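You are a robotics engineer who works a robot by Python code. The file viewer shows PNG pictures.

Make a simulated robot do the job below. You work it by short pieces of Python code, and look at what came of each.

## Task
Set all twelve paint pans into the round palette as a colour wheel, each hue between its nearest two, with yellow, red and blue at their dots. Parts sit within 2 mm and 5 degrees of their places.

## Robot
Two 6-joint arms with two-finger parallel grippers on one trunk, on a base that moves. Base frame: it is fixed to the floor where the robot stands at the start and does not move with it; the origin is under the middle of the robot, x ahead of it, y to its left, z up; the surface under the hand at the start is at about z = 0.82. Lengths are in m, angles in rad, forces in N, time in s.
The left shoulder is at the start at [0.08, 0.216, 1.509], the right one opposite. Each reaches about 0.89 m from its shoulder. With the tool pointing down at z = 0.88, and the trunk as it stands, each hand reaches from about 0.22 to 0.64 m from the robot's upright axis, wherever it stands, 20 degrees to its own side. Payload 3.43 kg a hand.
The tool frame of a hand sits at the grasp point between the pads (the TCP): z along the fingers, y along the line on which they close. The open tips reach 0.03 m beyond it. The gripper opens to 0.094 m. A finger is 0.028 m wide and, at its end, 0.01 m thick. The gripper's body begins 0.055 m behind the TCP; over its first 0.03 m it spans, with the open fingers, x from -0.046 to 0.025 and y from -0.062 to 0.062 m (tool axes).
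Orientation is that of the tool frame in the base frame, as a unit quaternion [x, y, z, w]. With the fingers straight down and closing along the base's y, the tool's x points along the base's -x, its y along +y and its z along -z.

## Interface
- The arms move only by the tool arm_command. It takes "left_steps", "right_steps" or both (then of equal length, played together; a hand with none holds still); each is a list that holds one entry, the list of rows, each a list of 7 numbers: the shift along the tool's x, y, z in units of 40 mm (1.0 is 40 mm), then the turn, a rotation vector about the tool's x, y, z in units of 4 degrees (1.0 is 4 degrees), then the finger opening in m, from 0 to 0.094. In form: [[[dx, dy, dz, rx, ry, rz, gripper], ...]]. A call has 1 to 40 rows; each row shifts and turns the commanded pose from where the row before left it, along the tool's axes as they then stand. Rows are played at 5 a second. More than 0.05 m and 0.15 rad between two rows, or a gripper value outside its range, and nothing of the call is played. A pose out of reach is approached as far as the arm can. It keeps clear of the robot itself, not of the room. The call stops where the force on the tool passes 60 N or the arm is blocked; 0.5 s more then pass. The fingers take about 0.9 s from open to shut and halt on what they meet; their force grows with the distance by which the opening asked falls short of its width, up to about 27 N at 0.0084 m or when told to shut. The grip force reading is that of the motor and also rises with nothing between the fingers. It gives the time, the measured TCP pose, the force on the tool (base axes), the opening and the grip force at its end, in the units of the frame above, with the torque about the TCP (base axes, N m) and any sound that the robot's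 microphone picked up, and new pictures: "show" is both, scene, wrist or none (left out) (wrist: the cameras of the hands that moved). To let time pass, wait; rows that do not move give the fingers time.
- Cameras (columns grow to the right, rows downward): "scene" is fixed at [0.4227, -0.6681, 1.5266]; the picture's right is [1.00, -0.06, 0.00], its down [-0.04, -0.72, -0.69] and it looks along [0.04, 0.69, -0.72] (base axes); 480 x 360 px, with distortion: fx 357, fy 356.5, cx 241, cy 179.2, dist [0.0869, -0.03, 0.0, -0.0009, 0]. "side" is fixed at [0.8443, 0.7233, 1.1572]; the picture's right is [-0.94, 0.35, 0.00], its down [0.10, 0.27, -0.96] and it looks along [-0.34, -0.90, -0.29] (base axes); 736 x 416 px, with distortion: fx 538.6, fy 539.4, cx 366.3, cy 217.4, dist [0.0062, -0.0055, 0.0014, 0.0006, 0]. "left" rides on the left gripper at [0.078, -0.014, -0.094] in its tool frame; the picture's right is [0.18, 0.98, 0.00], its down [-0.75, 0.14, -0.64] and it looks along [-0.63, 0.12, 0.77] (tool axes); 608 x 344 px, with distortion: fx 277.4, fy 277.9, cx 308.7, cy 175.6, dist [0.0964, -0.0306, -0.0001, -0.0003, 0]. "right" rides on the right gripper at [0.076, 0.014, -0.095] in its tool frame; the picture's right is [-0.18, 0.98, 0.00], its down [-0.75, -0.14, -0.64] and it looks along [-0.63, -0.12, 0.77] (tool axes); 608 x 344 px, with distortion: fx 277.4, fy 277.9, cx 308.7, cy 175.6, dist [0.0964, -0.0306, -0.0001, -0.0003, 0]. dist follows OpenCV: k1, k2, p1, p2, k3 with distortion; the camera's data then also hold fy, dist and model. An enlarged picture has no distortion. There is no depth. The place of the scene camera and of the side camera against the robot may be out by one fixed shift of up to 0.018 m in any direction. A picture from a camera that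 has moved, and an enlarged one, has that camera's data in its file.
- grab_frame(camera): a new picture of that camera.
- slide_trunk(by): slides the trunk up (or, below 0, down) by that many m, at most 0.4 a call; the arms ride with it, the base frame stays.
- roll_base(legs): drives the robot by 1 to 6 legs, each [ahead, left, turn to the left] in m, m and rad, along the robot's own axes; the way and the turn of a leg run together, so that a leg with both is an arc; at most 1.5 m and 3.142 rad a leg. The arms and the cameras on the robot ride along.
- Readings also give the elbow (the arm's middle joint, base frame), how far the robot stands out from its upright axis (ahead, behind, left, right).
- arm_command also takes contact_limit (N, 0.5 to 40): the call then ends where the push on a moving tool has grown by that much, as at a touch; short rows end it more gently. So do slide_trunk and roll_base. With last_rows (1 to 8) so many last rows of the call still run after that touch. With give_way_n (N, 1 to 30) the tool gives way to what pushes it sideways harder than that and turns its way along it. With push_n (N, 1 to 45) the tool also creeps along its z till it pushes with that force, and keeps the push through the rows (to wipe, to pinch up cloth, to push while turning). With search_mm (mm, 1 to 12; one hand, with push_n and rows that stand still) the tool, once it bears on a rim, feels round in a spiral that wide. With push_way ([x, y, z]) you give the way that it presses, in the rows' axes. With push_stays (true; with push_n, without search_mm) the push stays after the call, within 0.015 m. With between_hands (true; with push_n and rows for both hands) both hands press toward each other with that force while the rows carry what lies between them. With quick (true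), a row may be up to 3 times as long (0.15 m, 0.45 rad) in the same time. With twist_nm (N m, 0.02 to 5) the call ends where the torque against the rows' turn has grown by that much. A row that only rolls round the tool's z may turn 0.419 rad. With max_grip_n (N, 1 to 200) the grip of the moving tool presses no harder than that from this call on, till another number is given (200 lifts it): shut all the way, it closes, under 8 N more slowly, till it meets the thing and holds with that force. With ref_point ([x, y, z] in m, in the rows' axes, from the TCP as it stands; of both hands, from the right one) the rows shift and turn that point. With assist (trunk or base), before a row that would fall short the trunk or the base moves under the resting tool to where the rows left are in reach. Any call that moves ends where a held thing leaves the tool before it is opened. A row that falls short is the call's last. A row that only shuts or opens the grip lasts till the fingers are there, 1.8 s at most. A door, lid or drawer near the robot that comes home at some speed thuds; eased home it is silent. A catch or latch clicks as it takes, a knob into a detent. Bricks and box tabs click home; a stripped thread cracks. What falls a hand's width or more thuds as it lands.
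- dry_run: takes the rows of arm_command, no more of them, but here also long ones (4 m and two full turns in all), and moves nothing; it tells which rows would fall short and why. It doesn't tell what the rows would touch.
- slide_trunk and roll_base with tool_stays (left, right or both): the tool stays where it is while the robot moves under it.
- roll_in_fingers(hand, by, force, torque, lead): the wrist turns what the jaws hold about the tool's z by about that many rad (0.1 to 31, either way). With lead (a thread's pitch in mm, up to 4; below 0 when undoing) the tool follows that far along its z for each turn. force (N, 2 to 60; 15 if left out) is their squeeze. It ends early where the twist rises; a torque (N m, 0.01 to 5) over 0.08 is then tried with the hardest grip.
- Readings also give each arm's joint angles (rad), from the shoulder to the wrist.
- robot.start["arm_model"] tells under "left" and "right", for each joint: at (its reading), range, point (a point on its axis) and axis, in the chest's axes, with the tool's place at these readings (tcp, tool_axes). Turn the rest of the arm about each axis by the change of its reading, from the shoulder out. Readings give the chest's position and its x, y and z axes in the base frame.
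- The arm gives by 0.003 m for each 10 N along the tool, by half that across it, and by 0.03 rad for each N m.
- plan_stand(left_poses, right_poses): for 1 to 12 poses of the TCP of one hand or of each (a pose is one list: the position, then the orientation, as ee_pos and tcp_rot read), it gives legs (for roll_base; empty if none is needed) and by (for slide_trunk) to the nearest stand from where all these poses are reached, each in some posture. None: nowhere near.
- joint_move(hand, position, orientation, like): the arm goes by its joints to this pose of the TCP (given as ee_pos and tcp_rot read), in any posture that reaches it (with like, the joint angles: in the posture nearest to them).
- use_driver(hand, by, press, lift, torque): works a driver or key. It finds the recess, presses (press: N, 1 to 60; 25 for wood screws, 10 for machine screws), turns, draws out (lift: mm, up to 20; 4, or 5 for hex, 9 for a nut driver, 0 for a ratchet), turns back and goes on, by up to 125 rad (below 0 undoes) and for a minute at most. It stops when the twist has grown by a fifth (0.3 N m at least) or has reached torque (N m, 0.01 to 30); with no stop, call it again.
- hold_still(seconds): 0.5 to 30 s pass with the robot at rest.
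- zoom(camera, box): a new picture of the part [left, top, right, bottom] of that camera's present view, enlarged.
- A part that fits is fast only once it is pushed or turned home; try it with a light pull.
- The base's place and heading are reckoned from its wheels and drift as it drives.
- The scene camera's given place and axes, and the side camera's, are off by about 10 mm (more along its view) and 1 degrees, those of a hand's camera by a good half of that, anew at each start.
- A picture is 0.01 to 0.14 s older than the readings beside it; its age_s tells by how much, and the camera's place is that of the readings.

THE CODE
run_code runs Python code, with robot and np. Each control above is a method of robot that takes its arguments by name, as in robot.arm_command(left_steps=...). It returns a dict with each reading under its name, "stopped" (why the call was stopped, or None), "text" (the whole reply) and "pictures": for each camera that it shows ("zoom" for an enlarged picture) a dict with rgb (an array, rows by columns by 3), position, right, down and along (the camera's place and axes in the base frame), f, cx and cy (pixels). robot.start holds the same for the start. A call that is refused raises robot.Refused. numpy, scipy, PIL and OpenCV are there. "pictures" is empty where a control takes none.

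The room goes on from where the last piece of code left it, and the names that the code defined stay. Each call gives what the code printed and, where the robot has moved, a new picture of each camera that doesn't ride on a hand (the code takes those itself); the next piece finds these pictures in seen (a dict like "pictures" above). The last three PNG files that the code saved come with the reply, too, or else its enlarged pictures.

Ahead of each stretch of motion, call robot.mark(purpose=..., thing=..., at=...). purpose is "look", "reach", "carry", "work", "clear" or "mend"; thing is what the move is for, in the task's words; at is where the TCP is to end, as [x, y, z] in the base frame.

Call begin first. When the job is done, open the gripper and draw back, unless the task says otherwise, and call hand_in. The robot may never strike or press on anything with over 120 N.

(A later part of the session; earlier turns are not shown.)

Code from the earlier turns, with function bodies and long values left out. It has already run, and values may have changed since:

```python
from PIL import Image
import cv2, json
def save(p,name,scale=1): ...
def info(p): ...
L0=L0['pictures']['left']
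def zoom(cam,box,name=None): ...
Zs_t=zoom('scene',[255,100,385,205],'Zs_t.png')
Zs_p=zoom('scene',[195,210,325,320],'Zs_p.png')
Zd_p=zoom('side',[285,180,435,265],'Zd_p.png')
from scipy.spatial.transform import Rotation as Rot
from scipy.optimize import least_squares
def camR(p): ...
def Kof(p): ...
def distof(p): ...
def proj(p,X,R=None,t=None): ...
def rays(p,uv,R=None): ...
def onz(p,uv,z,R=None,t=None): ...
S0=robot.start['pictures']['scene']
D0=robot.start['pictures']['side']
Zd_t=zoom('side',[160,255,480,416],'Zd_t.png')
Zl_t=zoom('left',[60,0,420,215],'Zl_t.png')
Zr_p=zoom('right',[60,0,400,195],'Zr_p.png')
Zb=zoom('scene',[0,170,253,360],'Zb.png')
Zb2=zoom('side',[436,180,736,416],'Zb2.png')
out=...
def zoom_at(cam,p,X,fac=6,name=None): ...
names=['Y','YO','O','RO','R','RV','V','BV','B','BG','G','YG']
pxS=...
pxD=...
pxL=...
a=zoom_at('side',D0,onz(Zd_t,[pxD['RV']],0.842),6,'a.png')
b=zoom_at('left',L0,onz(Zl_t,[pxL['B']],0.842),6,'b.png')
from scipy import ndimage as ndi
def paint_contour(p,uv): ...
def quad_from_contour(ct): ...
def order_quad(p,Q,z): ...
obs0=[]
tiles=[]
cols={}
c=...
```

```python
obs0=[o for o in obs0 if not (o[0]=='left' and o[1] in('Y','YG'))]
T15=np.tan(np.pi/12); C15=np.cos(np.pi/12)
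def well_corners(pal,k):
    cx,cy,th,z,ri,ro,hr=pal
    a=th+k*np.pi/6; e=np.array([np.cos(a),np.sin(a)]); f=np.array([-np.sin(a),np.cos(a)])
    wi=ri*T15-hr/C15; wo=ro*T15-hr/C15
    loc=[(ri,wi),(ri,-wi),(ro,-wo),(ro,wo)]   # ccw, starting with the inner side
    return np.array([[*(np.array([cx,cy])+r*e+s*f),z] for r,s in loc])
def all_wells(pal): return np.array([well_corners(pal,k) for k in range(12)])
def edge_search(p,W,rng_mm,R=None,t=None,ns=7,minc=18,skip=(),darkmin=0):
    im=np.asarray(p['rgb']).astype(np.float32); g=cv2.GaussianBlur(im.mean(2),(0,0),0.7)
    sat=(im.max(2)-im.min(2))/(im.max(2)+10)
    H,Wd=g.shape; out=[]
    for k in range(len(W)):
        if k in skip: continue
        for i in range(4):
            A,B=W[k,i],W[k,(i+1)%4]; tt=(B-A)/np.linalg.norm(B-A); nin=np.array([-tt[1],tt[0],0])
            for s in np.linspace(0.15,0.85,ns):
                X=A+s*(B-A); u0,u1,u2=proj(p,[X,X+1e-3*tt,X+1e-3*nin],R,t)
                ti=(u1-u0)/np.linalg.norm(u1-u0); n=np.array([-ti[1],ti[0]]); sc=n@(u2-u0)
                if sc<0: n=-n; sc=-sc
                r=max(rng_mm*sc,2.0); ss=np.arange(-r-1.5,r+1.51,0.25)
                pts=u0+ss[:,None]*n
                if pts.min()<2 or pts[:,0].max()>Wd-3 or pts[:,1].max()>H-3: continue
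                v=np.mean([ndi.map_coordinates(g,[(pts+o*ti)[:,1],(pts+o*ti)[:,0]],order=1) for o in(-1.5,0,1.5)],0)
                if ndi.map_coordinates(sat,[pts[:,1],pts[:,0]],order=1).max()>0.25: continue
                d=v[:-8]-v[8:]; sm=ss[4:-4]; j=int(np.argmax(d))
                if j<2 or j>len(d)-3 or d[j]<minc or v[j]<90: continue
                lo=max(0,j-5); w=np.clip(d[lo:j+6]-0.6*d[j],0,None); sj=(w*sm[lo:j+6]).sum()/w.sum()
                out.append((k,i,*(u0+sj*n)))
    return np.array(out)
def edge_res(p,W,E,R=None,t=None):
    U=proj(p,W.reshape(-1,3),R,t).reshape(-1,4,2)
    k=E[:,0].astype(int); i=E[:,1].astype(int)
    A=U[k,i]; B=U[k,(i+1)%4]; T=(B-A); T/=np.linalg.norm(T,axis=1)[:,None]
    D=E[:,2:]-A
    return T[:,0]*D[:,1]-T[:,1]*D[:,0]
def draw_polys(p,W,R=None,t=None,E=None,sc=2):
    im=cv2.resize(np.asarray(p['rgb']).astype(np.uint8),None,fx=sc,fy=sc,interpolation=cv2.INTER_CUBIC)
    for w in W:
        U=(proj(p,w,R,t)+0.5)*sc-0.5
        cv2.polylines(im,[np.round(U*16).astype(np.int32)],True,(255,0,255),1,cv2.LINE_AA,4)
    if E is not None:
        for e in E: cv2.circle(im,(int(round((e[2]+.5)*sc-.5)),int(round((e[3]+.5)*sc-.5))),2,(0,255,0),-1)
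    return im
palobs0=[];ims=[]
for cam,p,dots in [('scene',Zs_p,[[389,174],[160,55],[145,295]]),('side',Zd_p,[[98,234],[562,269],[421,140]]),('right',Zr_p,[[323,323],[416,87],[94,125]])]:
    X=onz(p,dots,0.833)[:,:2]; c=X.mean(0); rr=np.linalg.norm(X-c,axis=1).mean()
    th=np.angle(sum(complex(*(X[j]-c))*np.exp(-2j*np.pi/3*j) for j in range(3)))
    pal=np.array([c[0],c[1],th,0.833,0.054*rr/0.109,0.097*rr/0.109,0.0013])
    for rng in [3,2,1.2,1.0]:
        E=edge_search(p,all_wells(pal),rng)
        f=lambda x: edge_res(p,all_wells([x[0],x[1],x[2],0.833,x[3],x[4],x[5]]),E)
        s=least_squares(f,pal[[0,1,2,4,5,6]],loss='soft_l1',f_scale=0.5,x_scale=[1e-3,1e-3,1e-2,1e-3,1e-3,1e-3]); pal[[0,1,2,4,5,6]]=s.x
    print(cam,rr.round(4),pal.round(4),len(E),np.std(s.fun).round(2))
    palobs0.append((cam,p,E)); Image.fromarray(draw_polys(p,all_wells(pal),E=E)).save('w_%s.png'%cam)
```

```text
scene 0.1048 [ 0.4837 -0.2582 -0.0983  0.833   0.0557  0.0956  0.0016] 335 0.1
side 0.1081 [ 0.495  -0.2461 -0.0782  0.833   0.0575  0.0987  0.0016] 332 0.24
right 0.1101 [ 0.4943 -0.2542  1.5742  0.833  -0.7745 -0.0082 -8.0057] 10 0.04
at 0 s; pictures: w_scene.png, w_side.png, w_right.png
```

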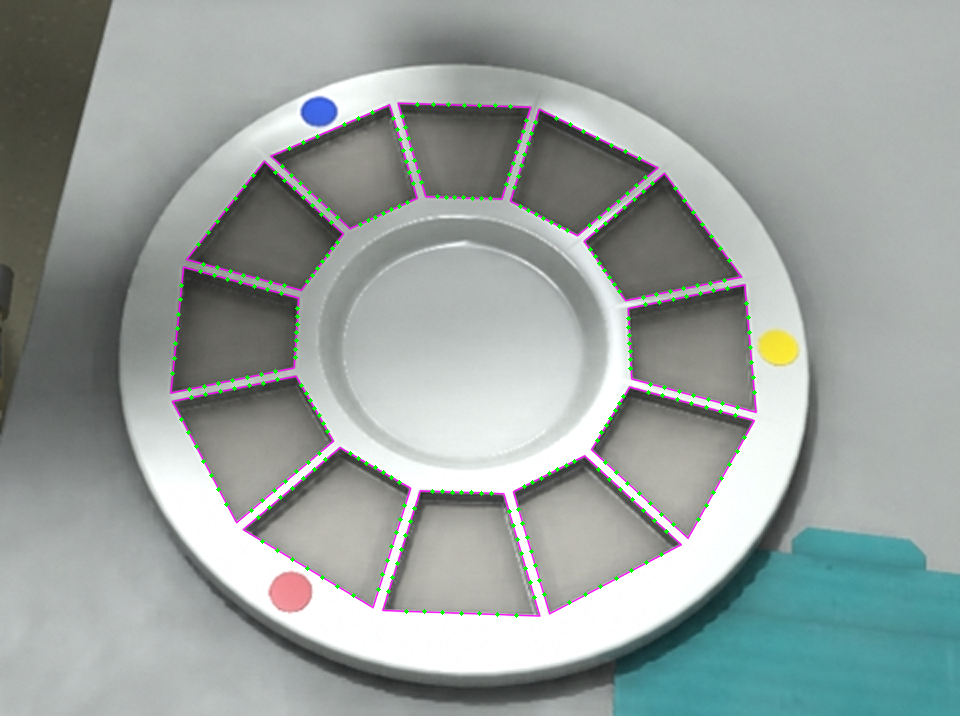

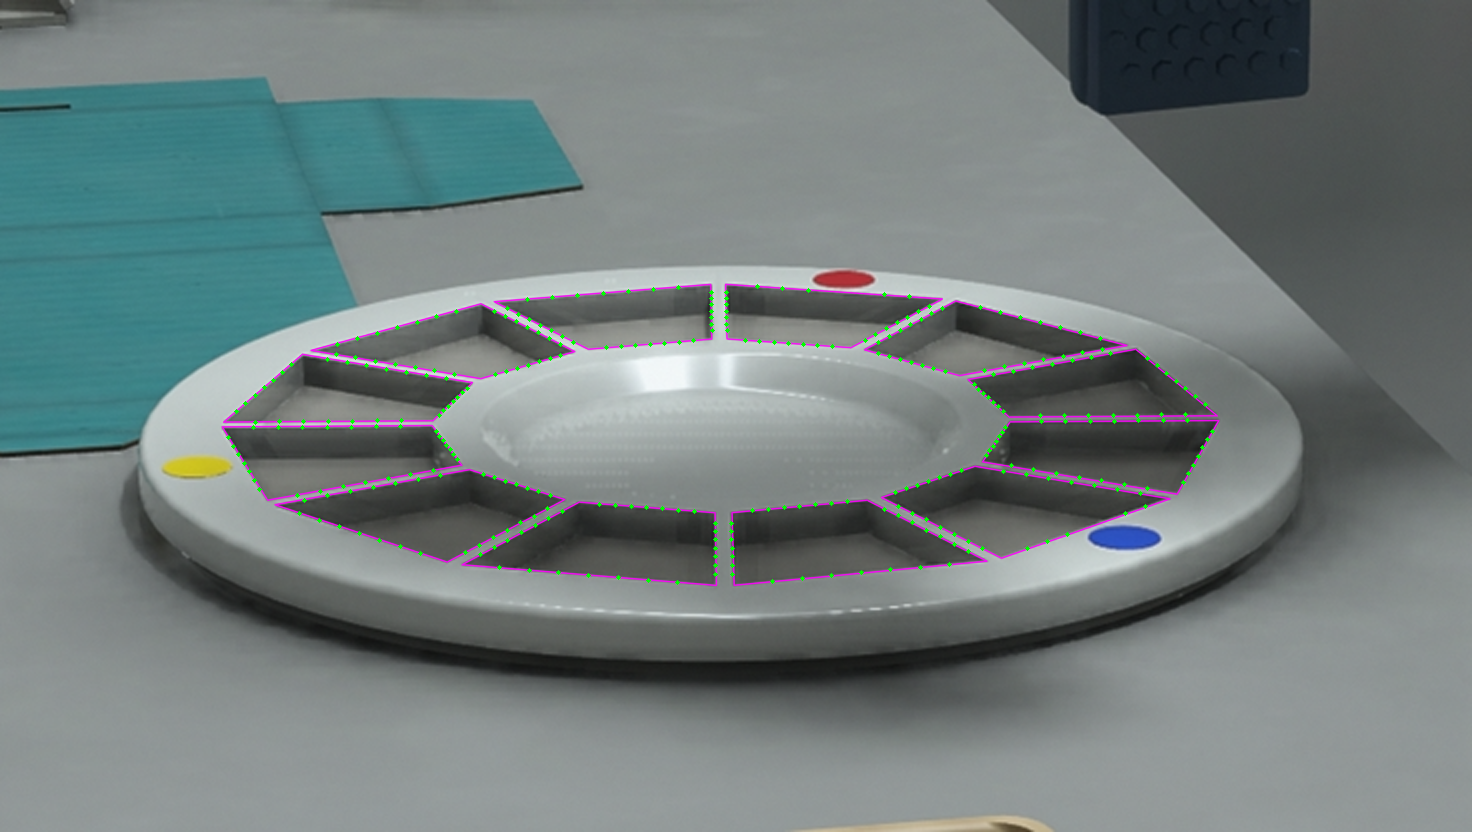

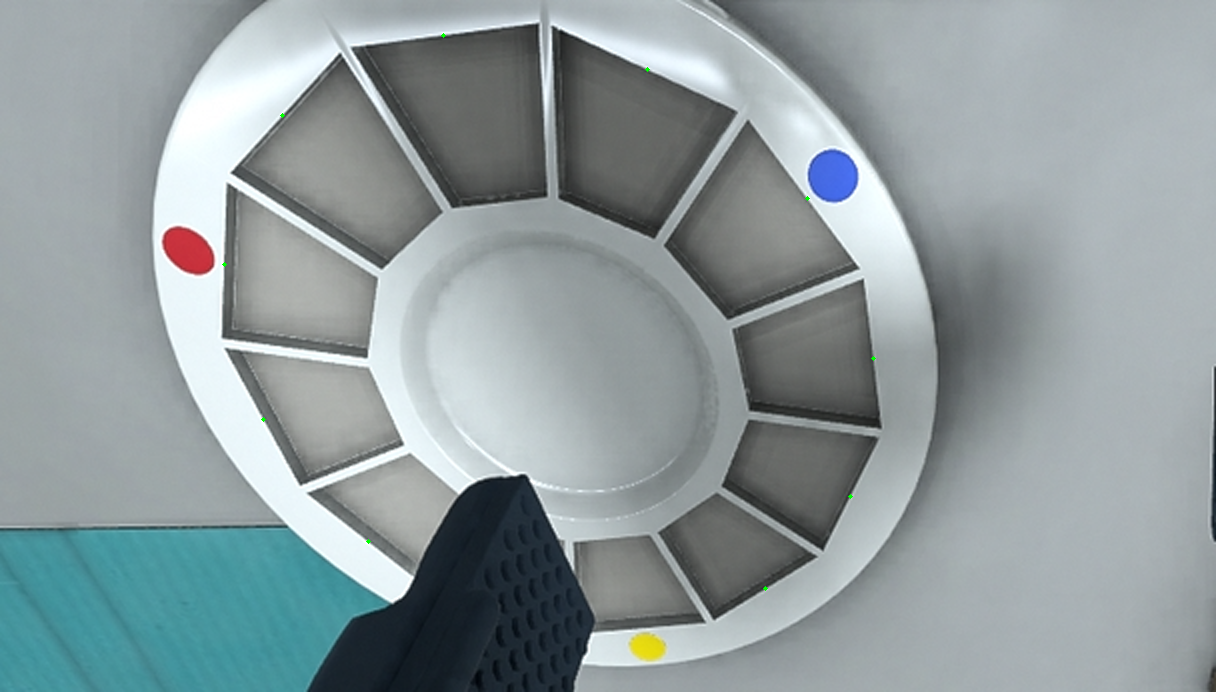

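```python
palobs0=palobs0[:2]
p=Zr_p; pal=np.array([0.4937,-0.2537,-0.08,0.833,0.0586,0.1005,0.0016])
for rng in [2.5,2,1.2,1.0]:
    E=edge_search(p,all_wells(pal),rng,skip=(10,11))
    f=lambda x: edge_res(p,all_wells([x[0],x[1],x[2],0.833,x[3],x[4],0.0016]),E)
    s=least_squares(f,pal[[0,1,2,4,5]],loss='soft_l1',f_scale=0.5,x_scale=[1e-3,1e-3,1e-2,1e-3,1e-3]); pal[[0,1,2,4,5]]=s.x
print(pal.round(4),len(E),np.std(s.fun).round(2))
palobs0.append(('right',p,E))
# pan paint model: local x from the inner (short) side to the outer side
def pan_corners(pose,z,sh):
    l,wi=sh; wo=wi+2*l*T15
    x,y,a=pose; e=np.array([np.cos(a),np.sin(a)]); f=np.array([-np.sin(a),np.cos(a)])
    return np.array([[*(np.array([x,y])+r*e+s*f),z] for r,s in [(-l/2,wi/2),(-l/2,-wi/2),(l/2,-wo/2),(l/2,wo/2)]])
def pose_from_corners(X):
    c=X[:,:2].mean(0); d=X[2:,:2].mean(0)-X[:2,:2].mean(0); return np.array([c[0],c[1],np.arctan2(d[1],d[0])])
pan0={}
for cam,n,p,Q in obs0:
    if cam=='scene': pan0[n]=pose_from_corners(onz(p,Q,0.842))
cams=['scene','side','left','right']
def unpack0(x):
    C={c:x[6*i:6*i+6] for i,c in enumerate(cams)}
    return C,x[24:31],x[31],x[32:34],{n:x[34+3*i:37+3*i] for i,n in enumerate(names)}
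def corr(p,c): return Rot.from_rotvec(c[3:]).as_matrix()@camR(p),np.array(p['position'])+c[:3]
def res0(x):
    C,pal,zp,sh,P=unpack0(x); r=[]
    for cam,n,p,Q in obs0:
        R,t=corr(p,C[cam]); r.append(((proj(p,pan_corners(P[n],zp,sh),R,t)-Q)/(1.0 if cam!='side' else 1.5)).ravel())
    W=all_wells(pal)
    for cam,p,E in palobs0:
        R,t=corr(p,C[cam]); r.append(edge_res(p,W,E,R,t)/0.8)
    for c in cams:
        k=1 if c in('scene','side') else 0.35
        r.append(C[c][:3]/(0.010*k)); r.append(C[c][3:]/(0.011*(k if k==1 else .55)))
    r.append([(pal[3]-0.833)/0.004])
    return np.concatenate(r)
x0=np.r_[np.zeros(24),[0.494,-0.253,-0.08,0.833,0.058,0.099,0.0016],0.842,[0.038,0.025],np.concatenate([pan0[n] for n in names])]
s0=least_squares(res0,x0,loss='soft_l1',x_scale=1e-3)
C0,palA,zpA,shA,PA=unpack0(s0.x)
print(np.std(s0.fun)); 
for c in cams: print(c,(C0[c][:3]*1000).round(1),np.degrees(C0[c][3:]).round(2))
print(palA.round(4),zpA,shA)
for n in names: print(n,PA[n][:2].round(4),np.degrees(PA[n][2]).round(1))
```

```text
[ 0.4942 -0.2543 -0.0782  0.833   0.0584  0.1004  0.0016] 273 0.26
0.3853794570011679
scene [ 6.7 -3.8 27. ] [-0.35  0.    1.05]
side [-9.3 -5.4  0.2] [-0.07 -0.11 -0.09]
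left [ 5.1 -0.4  0.4] [-0.03 -0.34  0.1 ]
right [-4.3  1.6 -2.7] [ 0.02  0.49 -0.23]
[ 0.4848 -0.2512 -0.0806  0.8338  0.0574  0.0987  0.0016] 0.8433248925234427 [0.03797488 0.02500491]
Y [0.5953 0.0525] -145.6
YO [0.7038 0.1321] -143.8
O [0.7461 0.0068] -35.7
RO [0.6776 0.2712] -110.4
R [0.6688 0.0162] 52.9
RV [0.7186 0.1914] -94.3
V [0.7753 0.2435] -75.9
BV [0.6325 0.2108] 88.3
B [0.63   0.1472] 72.4
BG [0.7859 0.0935] -105.0
G [0.6081 0.272 ] -93.7
YG [0.7973 0.1688] 179.8
at 0 s; pictures: none, as the robot has not moved
```

```python
def rectify(p,c,e,z,half,res,R=None,t=None):
    n=int(2*half/res); e=np.array([e[0],e[1],0.]); f=np.array([-e[1],e[0],0.])
    a=(np.arange(n)-(n-1)/2)*res
    X=np.array([c[0],c[1],z])+a[None,:,None]*e-a[:,None,None]*f
    U=proj(p,X.reshape(-1,3),R,t).reshape(n,n,2).astype(np.float32)
    return cv2.remap(np.asarray(p['rgb']).astype(np.uint8),U[...,0],U[...,1],cv2.INTER_CUBIC)
ims=[]
for cam,n,p,Q in obs0:
    if (cam,n) in [('left','B'),('left','G'),('left','R'),('side','RV'),('side','V'),('scene','Y')]:
        R,t=corr(p,C0[cam]); a=PA[n][2]
        im=rectify(p,PA[n][:2],[np.cos(a),np.sin(a)],zpA-0.0006,0.03,0.0001,R,t)
        row=im[290:310].astype(float).mean(0).min(1)
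        print(cam,n,'in',row[80:120:2].round().astype(int).tolist(),'\n     out',row[480:520:2].round().astype(int).tolist())
        for xx in (100,500): im[::8,xx]=(0,0,0)
        ims.append(im)
Image.fromarray(np.vstack([np.hstack(ims[:3]),np.hstack(ims[3:])])).save('rect.png')
```

```text
scene Y in [163, 164, 165, 165, 164, 162, 161, 160, 161, 161, 160, 155, 144, 126, 105, 86, 71, 61, 55, 50] 
     out [89, 89, 92, 108, 144, 190, 227, 244, 249, 252, 253, 248, 231, 205, 177, 156, 147, 145, 146, 147]
side RV in [80, 79, 80, 87, 102, 120, 138, 154, 165, 169, 171, 176, 184, 190, 197, 191, 156, 99, 48, 18] 
     out [51, 51, 50, 50, 50, 51, 51, 50, 51, 52, 57, 62, 63, 60, 56, 55, 52, 52, 53, 54]
side V in [81, 82, 81, 80, 83, 96, 114, 130, 140, 146, 147, 152, 158, 159, 158, 159, 139, 84, 31, 12] 
     out [53, 53, 53, 53, 53, 53, 53, 53, 53, 50, 55, 77, 114, 142, 136, 124, 119, 118, 117, 117]
left R in [113, 113, 113, 110, 110, 110, 109, 109, 104, 156, 214, 214, 209, 236, 92, 28, 43, 42, 42, 43] 
     out [44, 44, 45, 29, 23, 192, 208, 206, 218, 185, 196, 149, 126, 121, 116, 109, 102, 94, 84, 65]
left B in [117, 116, 115, 114, 112, 110, 111, 108, 117, 206, 218, 223, 219, 232, 159, 15, 53, 52, 52, 52] 
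     out [50, 50, 51, 47, 8, 122, 206, 194, 204, 180, 177, 141, 38, 51, 51, 52, 52, 53, 63, 65]
left G in [49, 50, 47, 44, 45, 45, 45, 45, 35, 92, 113, 114, 131, 83, 9, 31, 27, 28, 27, 27] 
     out [31, 31, 32, 18, 14, 108, 137, 128, 140, 133, 130, 127, 90, 91, 87, 87, 86, 85, 83, 81]
at 0 s; pictures: rect.png
```

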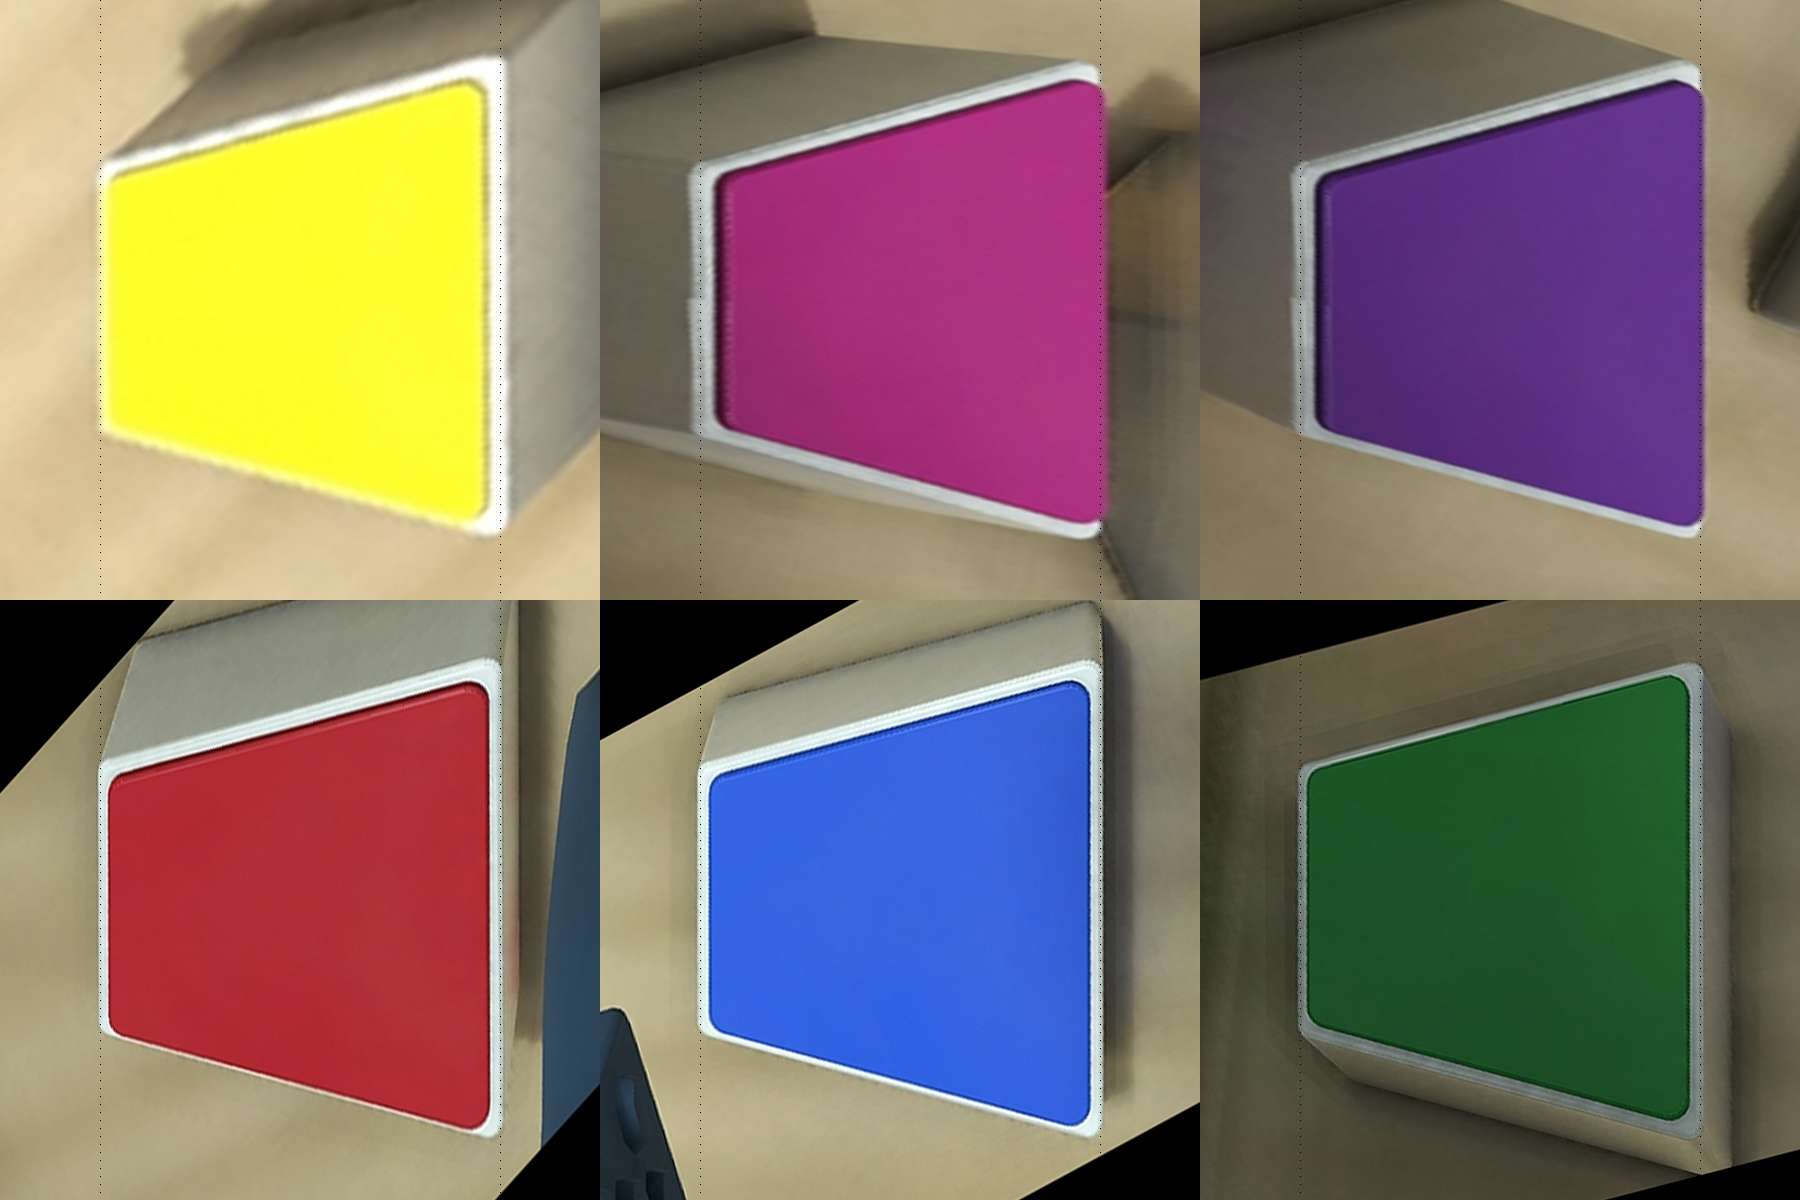

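```python
def height_below(p,cam,X,uv):
    R,t=corr(p,C0[cam]); zs=np.linspace(-0.04,0.02,601)
    U=proj(p,np.array(X)+zs[:,None]*[0,0,1],R,t); j=np.argmin(abs(U[:,1]-uv[1])); return zs[j],U[j]
a=zoom_at('side',D0,onz(Zd_t,[pxD['RV']],0.842),6); c=zoom('side',[345,215,425,260])
R,t=corr(a,C0['side'])
for top,bot in [((392,273),(394,349)),((440,84),(440,150)),((680,83),(680,152))]:
    X=onz(a,[top],zpA-0.001,R,t)[0]; print('pan h',height_below(a,'side',X,bot))
R,t=corr(c,C0['side'])
for top,bot in [((200,155),(200,188)),((60,156),(60,190)),((150,257),(150,299)),((150,257),(150,317))]:
    X=onz(c,[top],palA[3],R,t)[0]; print('pal',height_below(c,'side',X,bot))
# tray corners from two cameras
def tri(lst):
    A=np.zeros((3,3));b=np.zeros(3)
    for p,cam,uv in lst:
        R,t=corr(p,C0[cam]); d=rays(p,[uv],R)[0]; d/=np.linalg.norm(d); M=np.eye(3)-np.outer(d,d); A+=M;b+=M@t
    return np.linalg.solve(A,b)
print('tray corner',tri([(Zs_t,'scene',(79,37)),(Zd_t,'side',(705,322)),(Zl_t,'left',(569,87))]))
print('tray corner2',tri([(Zs_t,'scene',(46,287)),(Zd_t,'side',(530,45))]))
print('tray corner3',tri([(Zs_t,'scene',(419,320)),(Zd_t,'side',(96,77))]))
print('tray corner4',tri([(Zs_t,'scene',(377,58)),(Zd_t,'side',(11,405))]))
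g1=zoom('side',[350,0,620,230],'g1.png'); g2=zoom('scene',[180,0,340,200],'g2.png'); save(g2,'g2.png',2)
g3=zoom('scene',[330,40,480,260]); save(g3,'g3.png',2)
print(info(g1),info(g2),info(g3))
```

```text
pan h (np.float64(-0.0158), array([395.25330938, 349.12797772]))
pan h (np.float64(-0.015000000000000003), array([442.45166913, 150.07848537]))
pan h (np.float64(-0.015700000000000002), array([680.89837235, 152.1296085 ]))
pal (np.float64(-0.007200000000000005), array([200.07084762, 187.93258703]))
pal (np.float64(-0.007400000000000004), array([ 60.36495863, 189.85716989]))
pal (np.float64(-0.008700000000000006), array([150.22108847, 298.98728076]))
pal (np.float64(-0.012400000000000005), array([150.31476603, 316.77774462]))
tray corner [0.57571885 0.31435662 0.83834143]
tray corner2 [ 0.51592042 -0.0173159   0.83664105]
tray corner3 [ 0.80183032 -0.06571625  0.83771686]
tray corner4 [0.8594584  0.26464717 0.83898427]
{'position': array([0.8443, 0.7233, 1.1572]), 'right': array([-0.9355,  0.3534,  0.    ]), 'down': array([ 0.1026,  0.2716, -0.9569]), 'along': array([-0.3382, -0.8952, -0.2904]), 'f': 975.0, 'cx': 153.4, 'cy': 393.2, 'age_s': 0.096, 'rgb': (416, 736, 3)} {'position': array([ 0.4227, -0.6681,  1.5266]), 'right': array([ 0.9981, -0.0617,  0.    ]), 'down': array([-0.0446, -0.7221, -0.6904]), 'along': array([ 0.0426,  0.6891, -0.7234]), 'f': 650.1, 'cx': 205.7, 'cy': 320.4, 'age_s': 0.115, 'rgb': (358, 480, 3)} {'position': array([ 0.4227, -0.6681,  1.5266]), 'right': array([ 0.9981, -0.0617,  0.    ]), 'down': array([-0.0446, -0.7221, -0.6904]), 'along': array([ 0.0426,  0.6891, -0.7234]), 'f': 588.7, 'cx': 83.6, 'cy': 226.1, 'age_s': 0.115, 'rgb': (358, 480, 3)}
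at 0 s; pictures: g1.png, g2.png, g3.png
```

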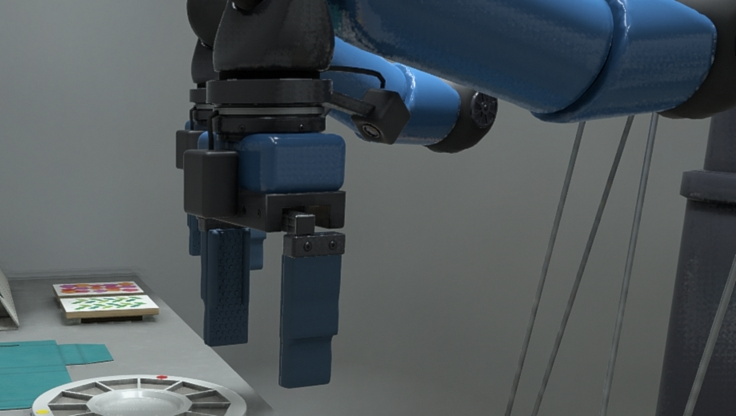

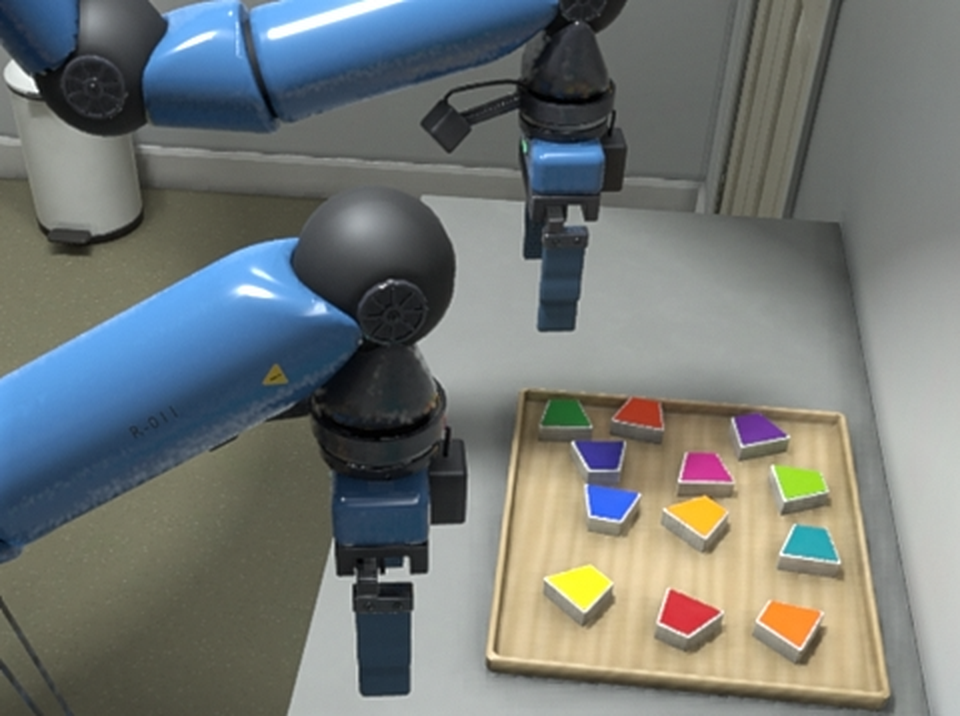

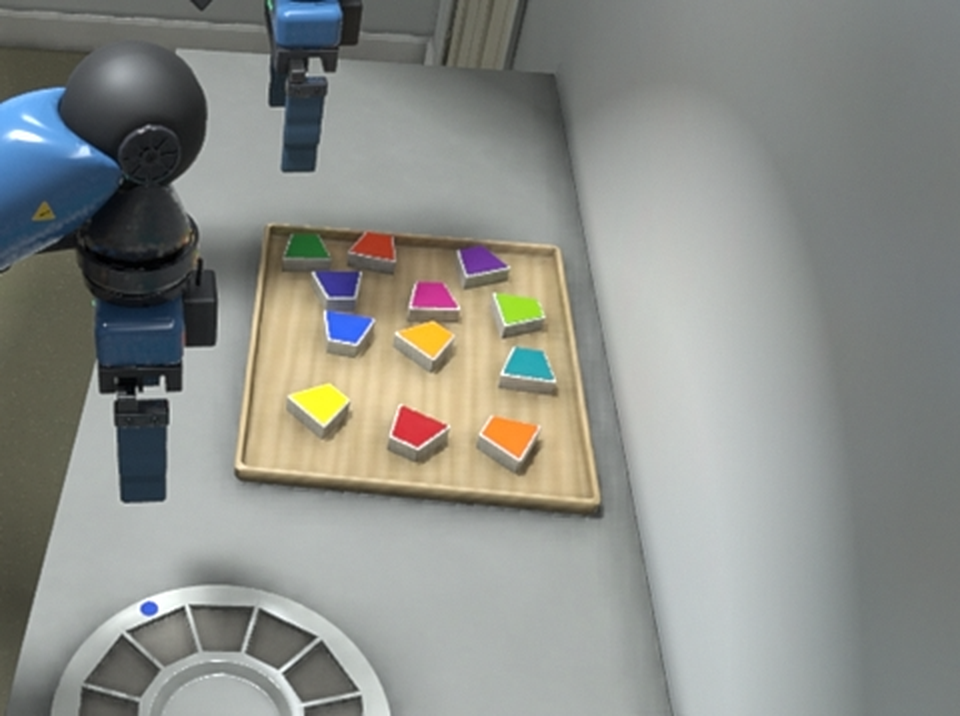

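```python
R,t=corr(g3,C0['scene'])
wall=onz(g3,np.array([[556,75],[612,360],[672,712]])/2,0.8215,R,t)[:,:2]; print('wall',wall)
R,t=corr(D0,C0['side']); wall2=onz(D0,[[213,172],[190,250],[138,410]],0.8215,R,t)[:,:2]; print(wall2)
R,t=corr(Zb,C0['scene']); edge=onz(Zb,np.array([[803,2],[733,285],[622,714]])/2,0.8215,R,t)[:,:2]; print('edge',edge)
d=edge[0]-edge[2]; d/=np.linalg.norm(d); nB=np.array([d[1],-d[0]]); print(nB,edge@nB,wall@nB,wall2@nB)
for z in (0.25,0.28,0.3):
    o=onz(Zb,out,z,R,t)[:,:2]; print(z,np.linalg.norm(o,axis=1).round(3),o[:,1].min().round(3),o[:,1].max().round(3))
for n in names: print(n,(PA[n][:2]@nB).round(3),end='; ')
tray=np.array([[0.5757,0.3144],[0.5159,-0.0173],[0.8018,-0.0657],[0.8594,0.2646]])
SH_OUT=np.array([0.0404,0.0268])
def plan_view(P,openw=0.050,name='plan.png'):
    S=2400; im=np.full((1000,1000,3),255,np.uint8)
    tp=lambda X: np.round(np.c_[(X[:,0]-0.48)*S,(0.335-X[:,1])*S]).astype(np.int32)
    cv2.polylines(im,[tp(tray)],True,(150,100,50),10)
    cv2.polylines(im,[tp(wall)],False,(0,0,0),2)
    for n in P:
        cv2.fillPoly(im,[tp(pan_corners(P[n],0,SH_OUT))],tuple(int(v) for v in cols['scene',n]))
        cv2.putText(im,n,tuple(tp(P[n][None,:2])[0]-[15,-5]),0,0.7,(0,0,0),2)
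    for n in P:
        a=P[n][2]; e=np.array([np.cos(a),np.sin(a)]); f=np.array([-e[1],e[0]])
        for sg in(1,-1):
            F=np.array([P[n][:2]+sg*r*e+s*f for r,s in[(openw/2,.014),(openw/2+.01,.014),(openw/2+.01,-.014),(openw/2,-.014)]])
            cv2.polylines(im,[tp(F)],True,tuple(int(v*.8) for v in cols['scene',n]),2)
    Image.fromarray(im).save(name)
plan_view(PA)
z1=zoom('left',[340,60,460,170],'z1.png')
```

```text
wall [[ 0.96284993  0.63144961]
 [ 0.87474283  0.11683476]
 [ 0.80539615 -0.25008122]]
[[ 0.70328673 -0.92284074]
 [ 0.80900292 -0.24559792]
 [ 0.88508994  0.21160277]]
edge [[ 0.38508299  0.05527492]
 [ 0.34305233 -0.19252554]
 [ 0.29817095 -0.44262187]]
[ 0.98510425 -0.17195818] [0.36984192 0.37104865 0.36984192] [0.83992463 0.84162219 0.83640268] [0.85150077 0.83918479 0.83551903]
0.25 [0.248 0.272 0.296 0.307 0.285 0.251 0.237 0.268 0.298 0.274 0.25  0.261
 0.294 0.295] -0.26 0.288
0.28 [0.224 0.25  0.277 0.292 0.277 0.252 0.244 0.279 0.31  0.286 0.257 0.255
 0.281 0.275] -0.269 0.265
0.3 [0.208 0.235 0.265 0.283 0.272 0.253 0.25  0.287 0.317 0.293 0.261 0.252
 0.273 0.263] -0.276 0.251
Y 0.577; YO 0.671; O 0.734; RO 0.621; R 0.656; RV 0.675; V 0.722; BV 0.587; B 0.595; BG 0.758; G 0.552; YG 0.756;
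at 0 s; pictures: plan.png, z1.png
```

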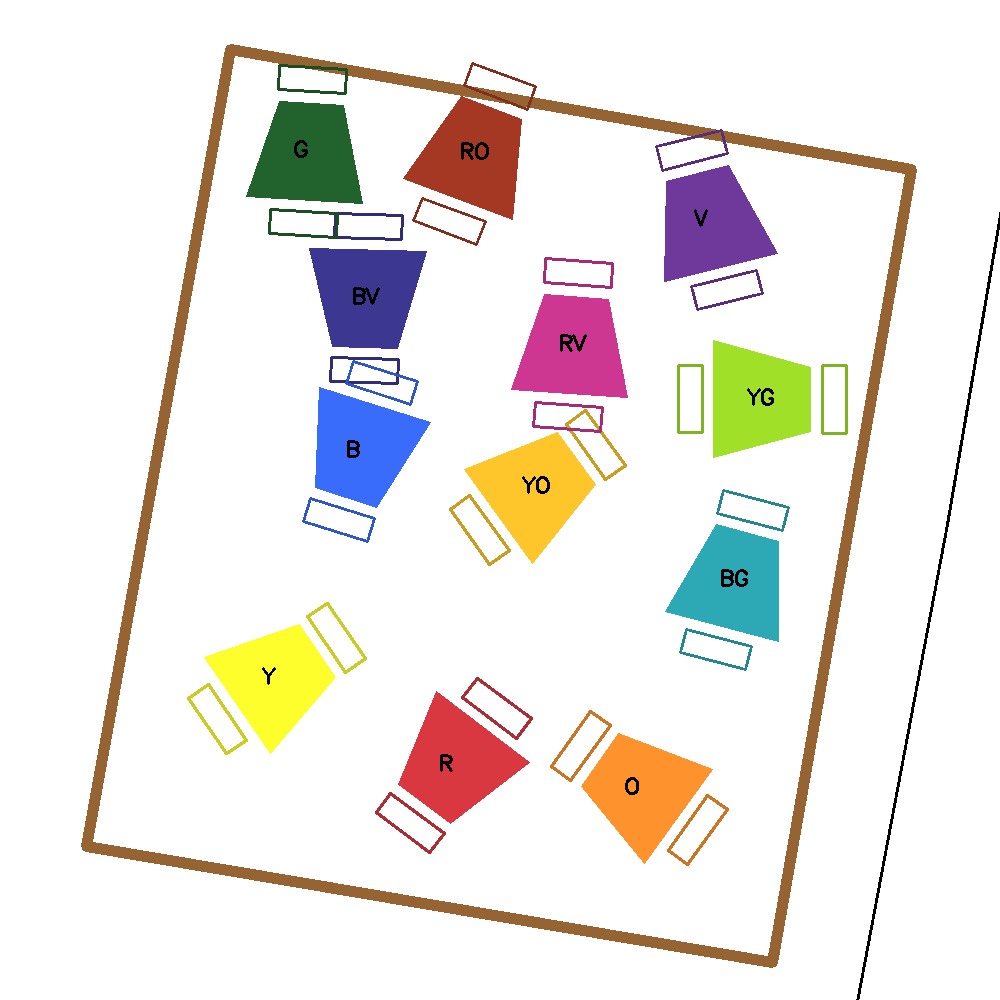

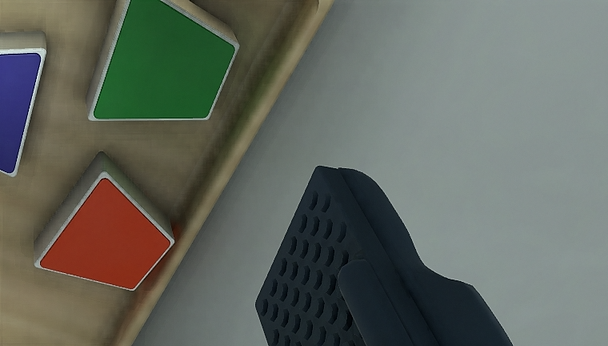

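```python
Fa=zoom('left',[135,60,275,140+60]); Fb=zoom('left',[345,100,485,240])
def brighten(p,g=2.2):
    im=np.asarray(p['rgb']).astype(np.float32)/255; return (np.clip(im*1.3,0,1)**(1/g)*255).astype(np.uint8)
Fa=zoom('left',[140,65,260,145]); Fb=zoom('left',[345,105,465,185])
print(info(Fa),info(Fb))
for F,nm in((Fa,'Fa'),(Fb,'Fb')):
    Image.fromarray(cv2.resize(brighten(F,1.6),None,fx=2.5,fy=2.5,interpolation=cv2.INTER_CUBIC)).save(nm+'.png')
Fc=zoom('side',[400,160,520,228]); Image.fromarray(cv2.resize(brighten(Fc,1.6),None,fx=2,fy=2,interpolation=cv2.INTER_CUBIC)).save('Fc.png')
```

```text
{'position': array([0.4995, 0.2031, 1.129 ]), 'right': array([-1.859e-01,  9.826e-01,  6.000e-04]), 'down': array([0.7544, 0.1424, 0.6408]), 'along': array([ 0.6295,  0.1196, -0.7677]), 'f': 1214.7, 'cx': 766.9, 'cy': 475.2, 'age_s': 0.096, 'rgb': (346, 608, 3)} {'position': array([0.4995, 0.2031, 1.129 ]), 'right': array([-1.859e-01,  9.826e-01,  6.000e-04]), 'down': array([0.7544, 0.1424, 0.6408]), 'along': array([ 0.6295,  0.1196, -0.7677]), 'f': 1208.7, 'cx': -106.6, 'cy': 304.8, 'age_s': 0.096, 'rgb': (346, 608, 3)}
at 0 s; pictures: Fa.png, Fb.png, Fc.png
```

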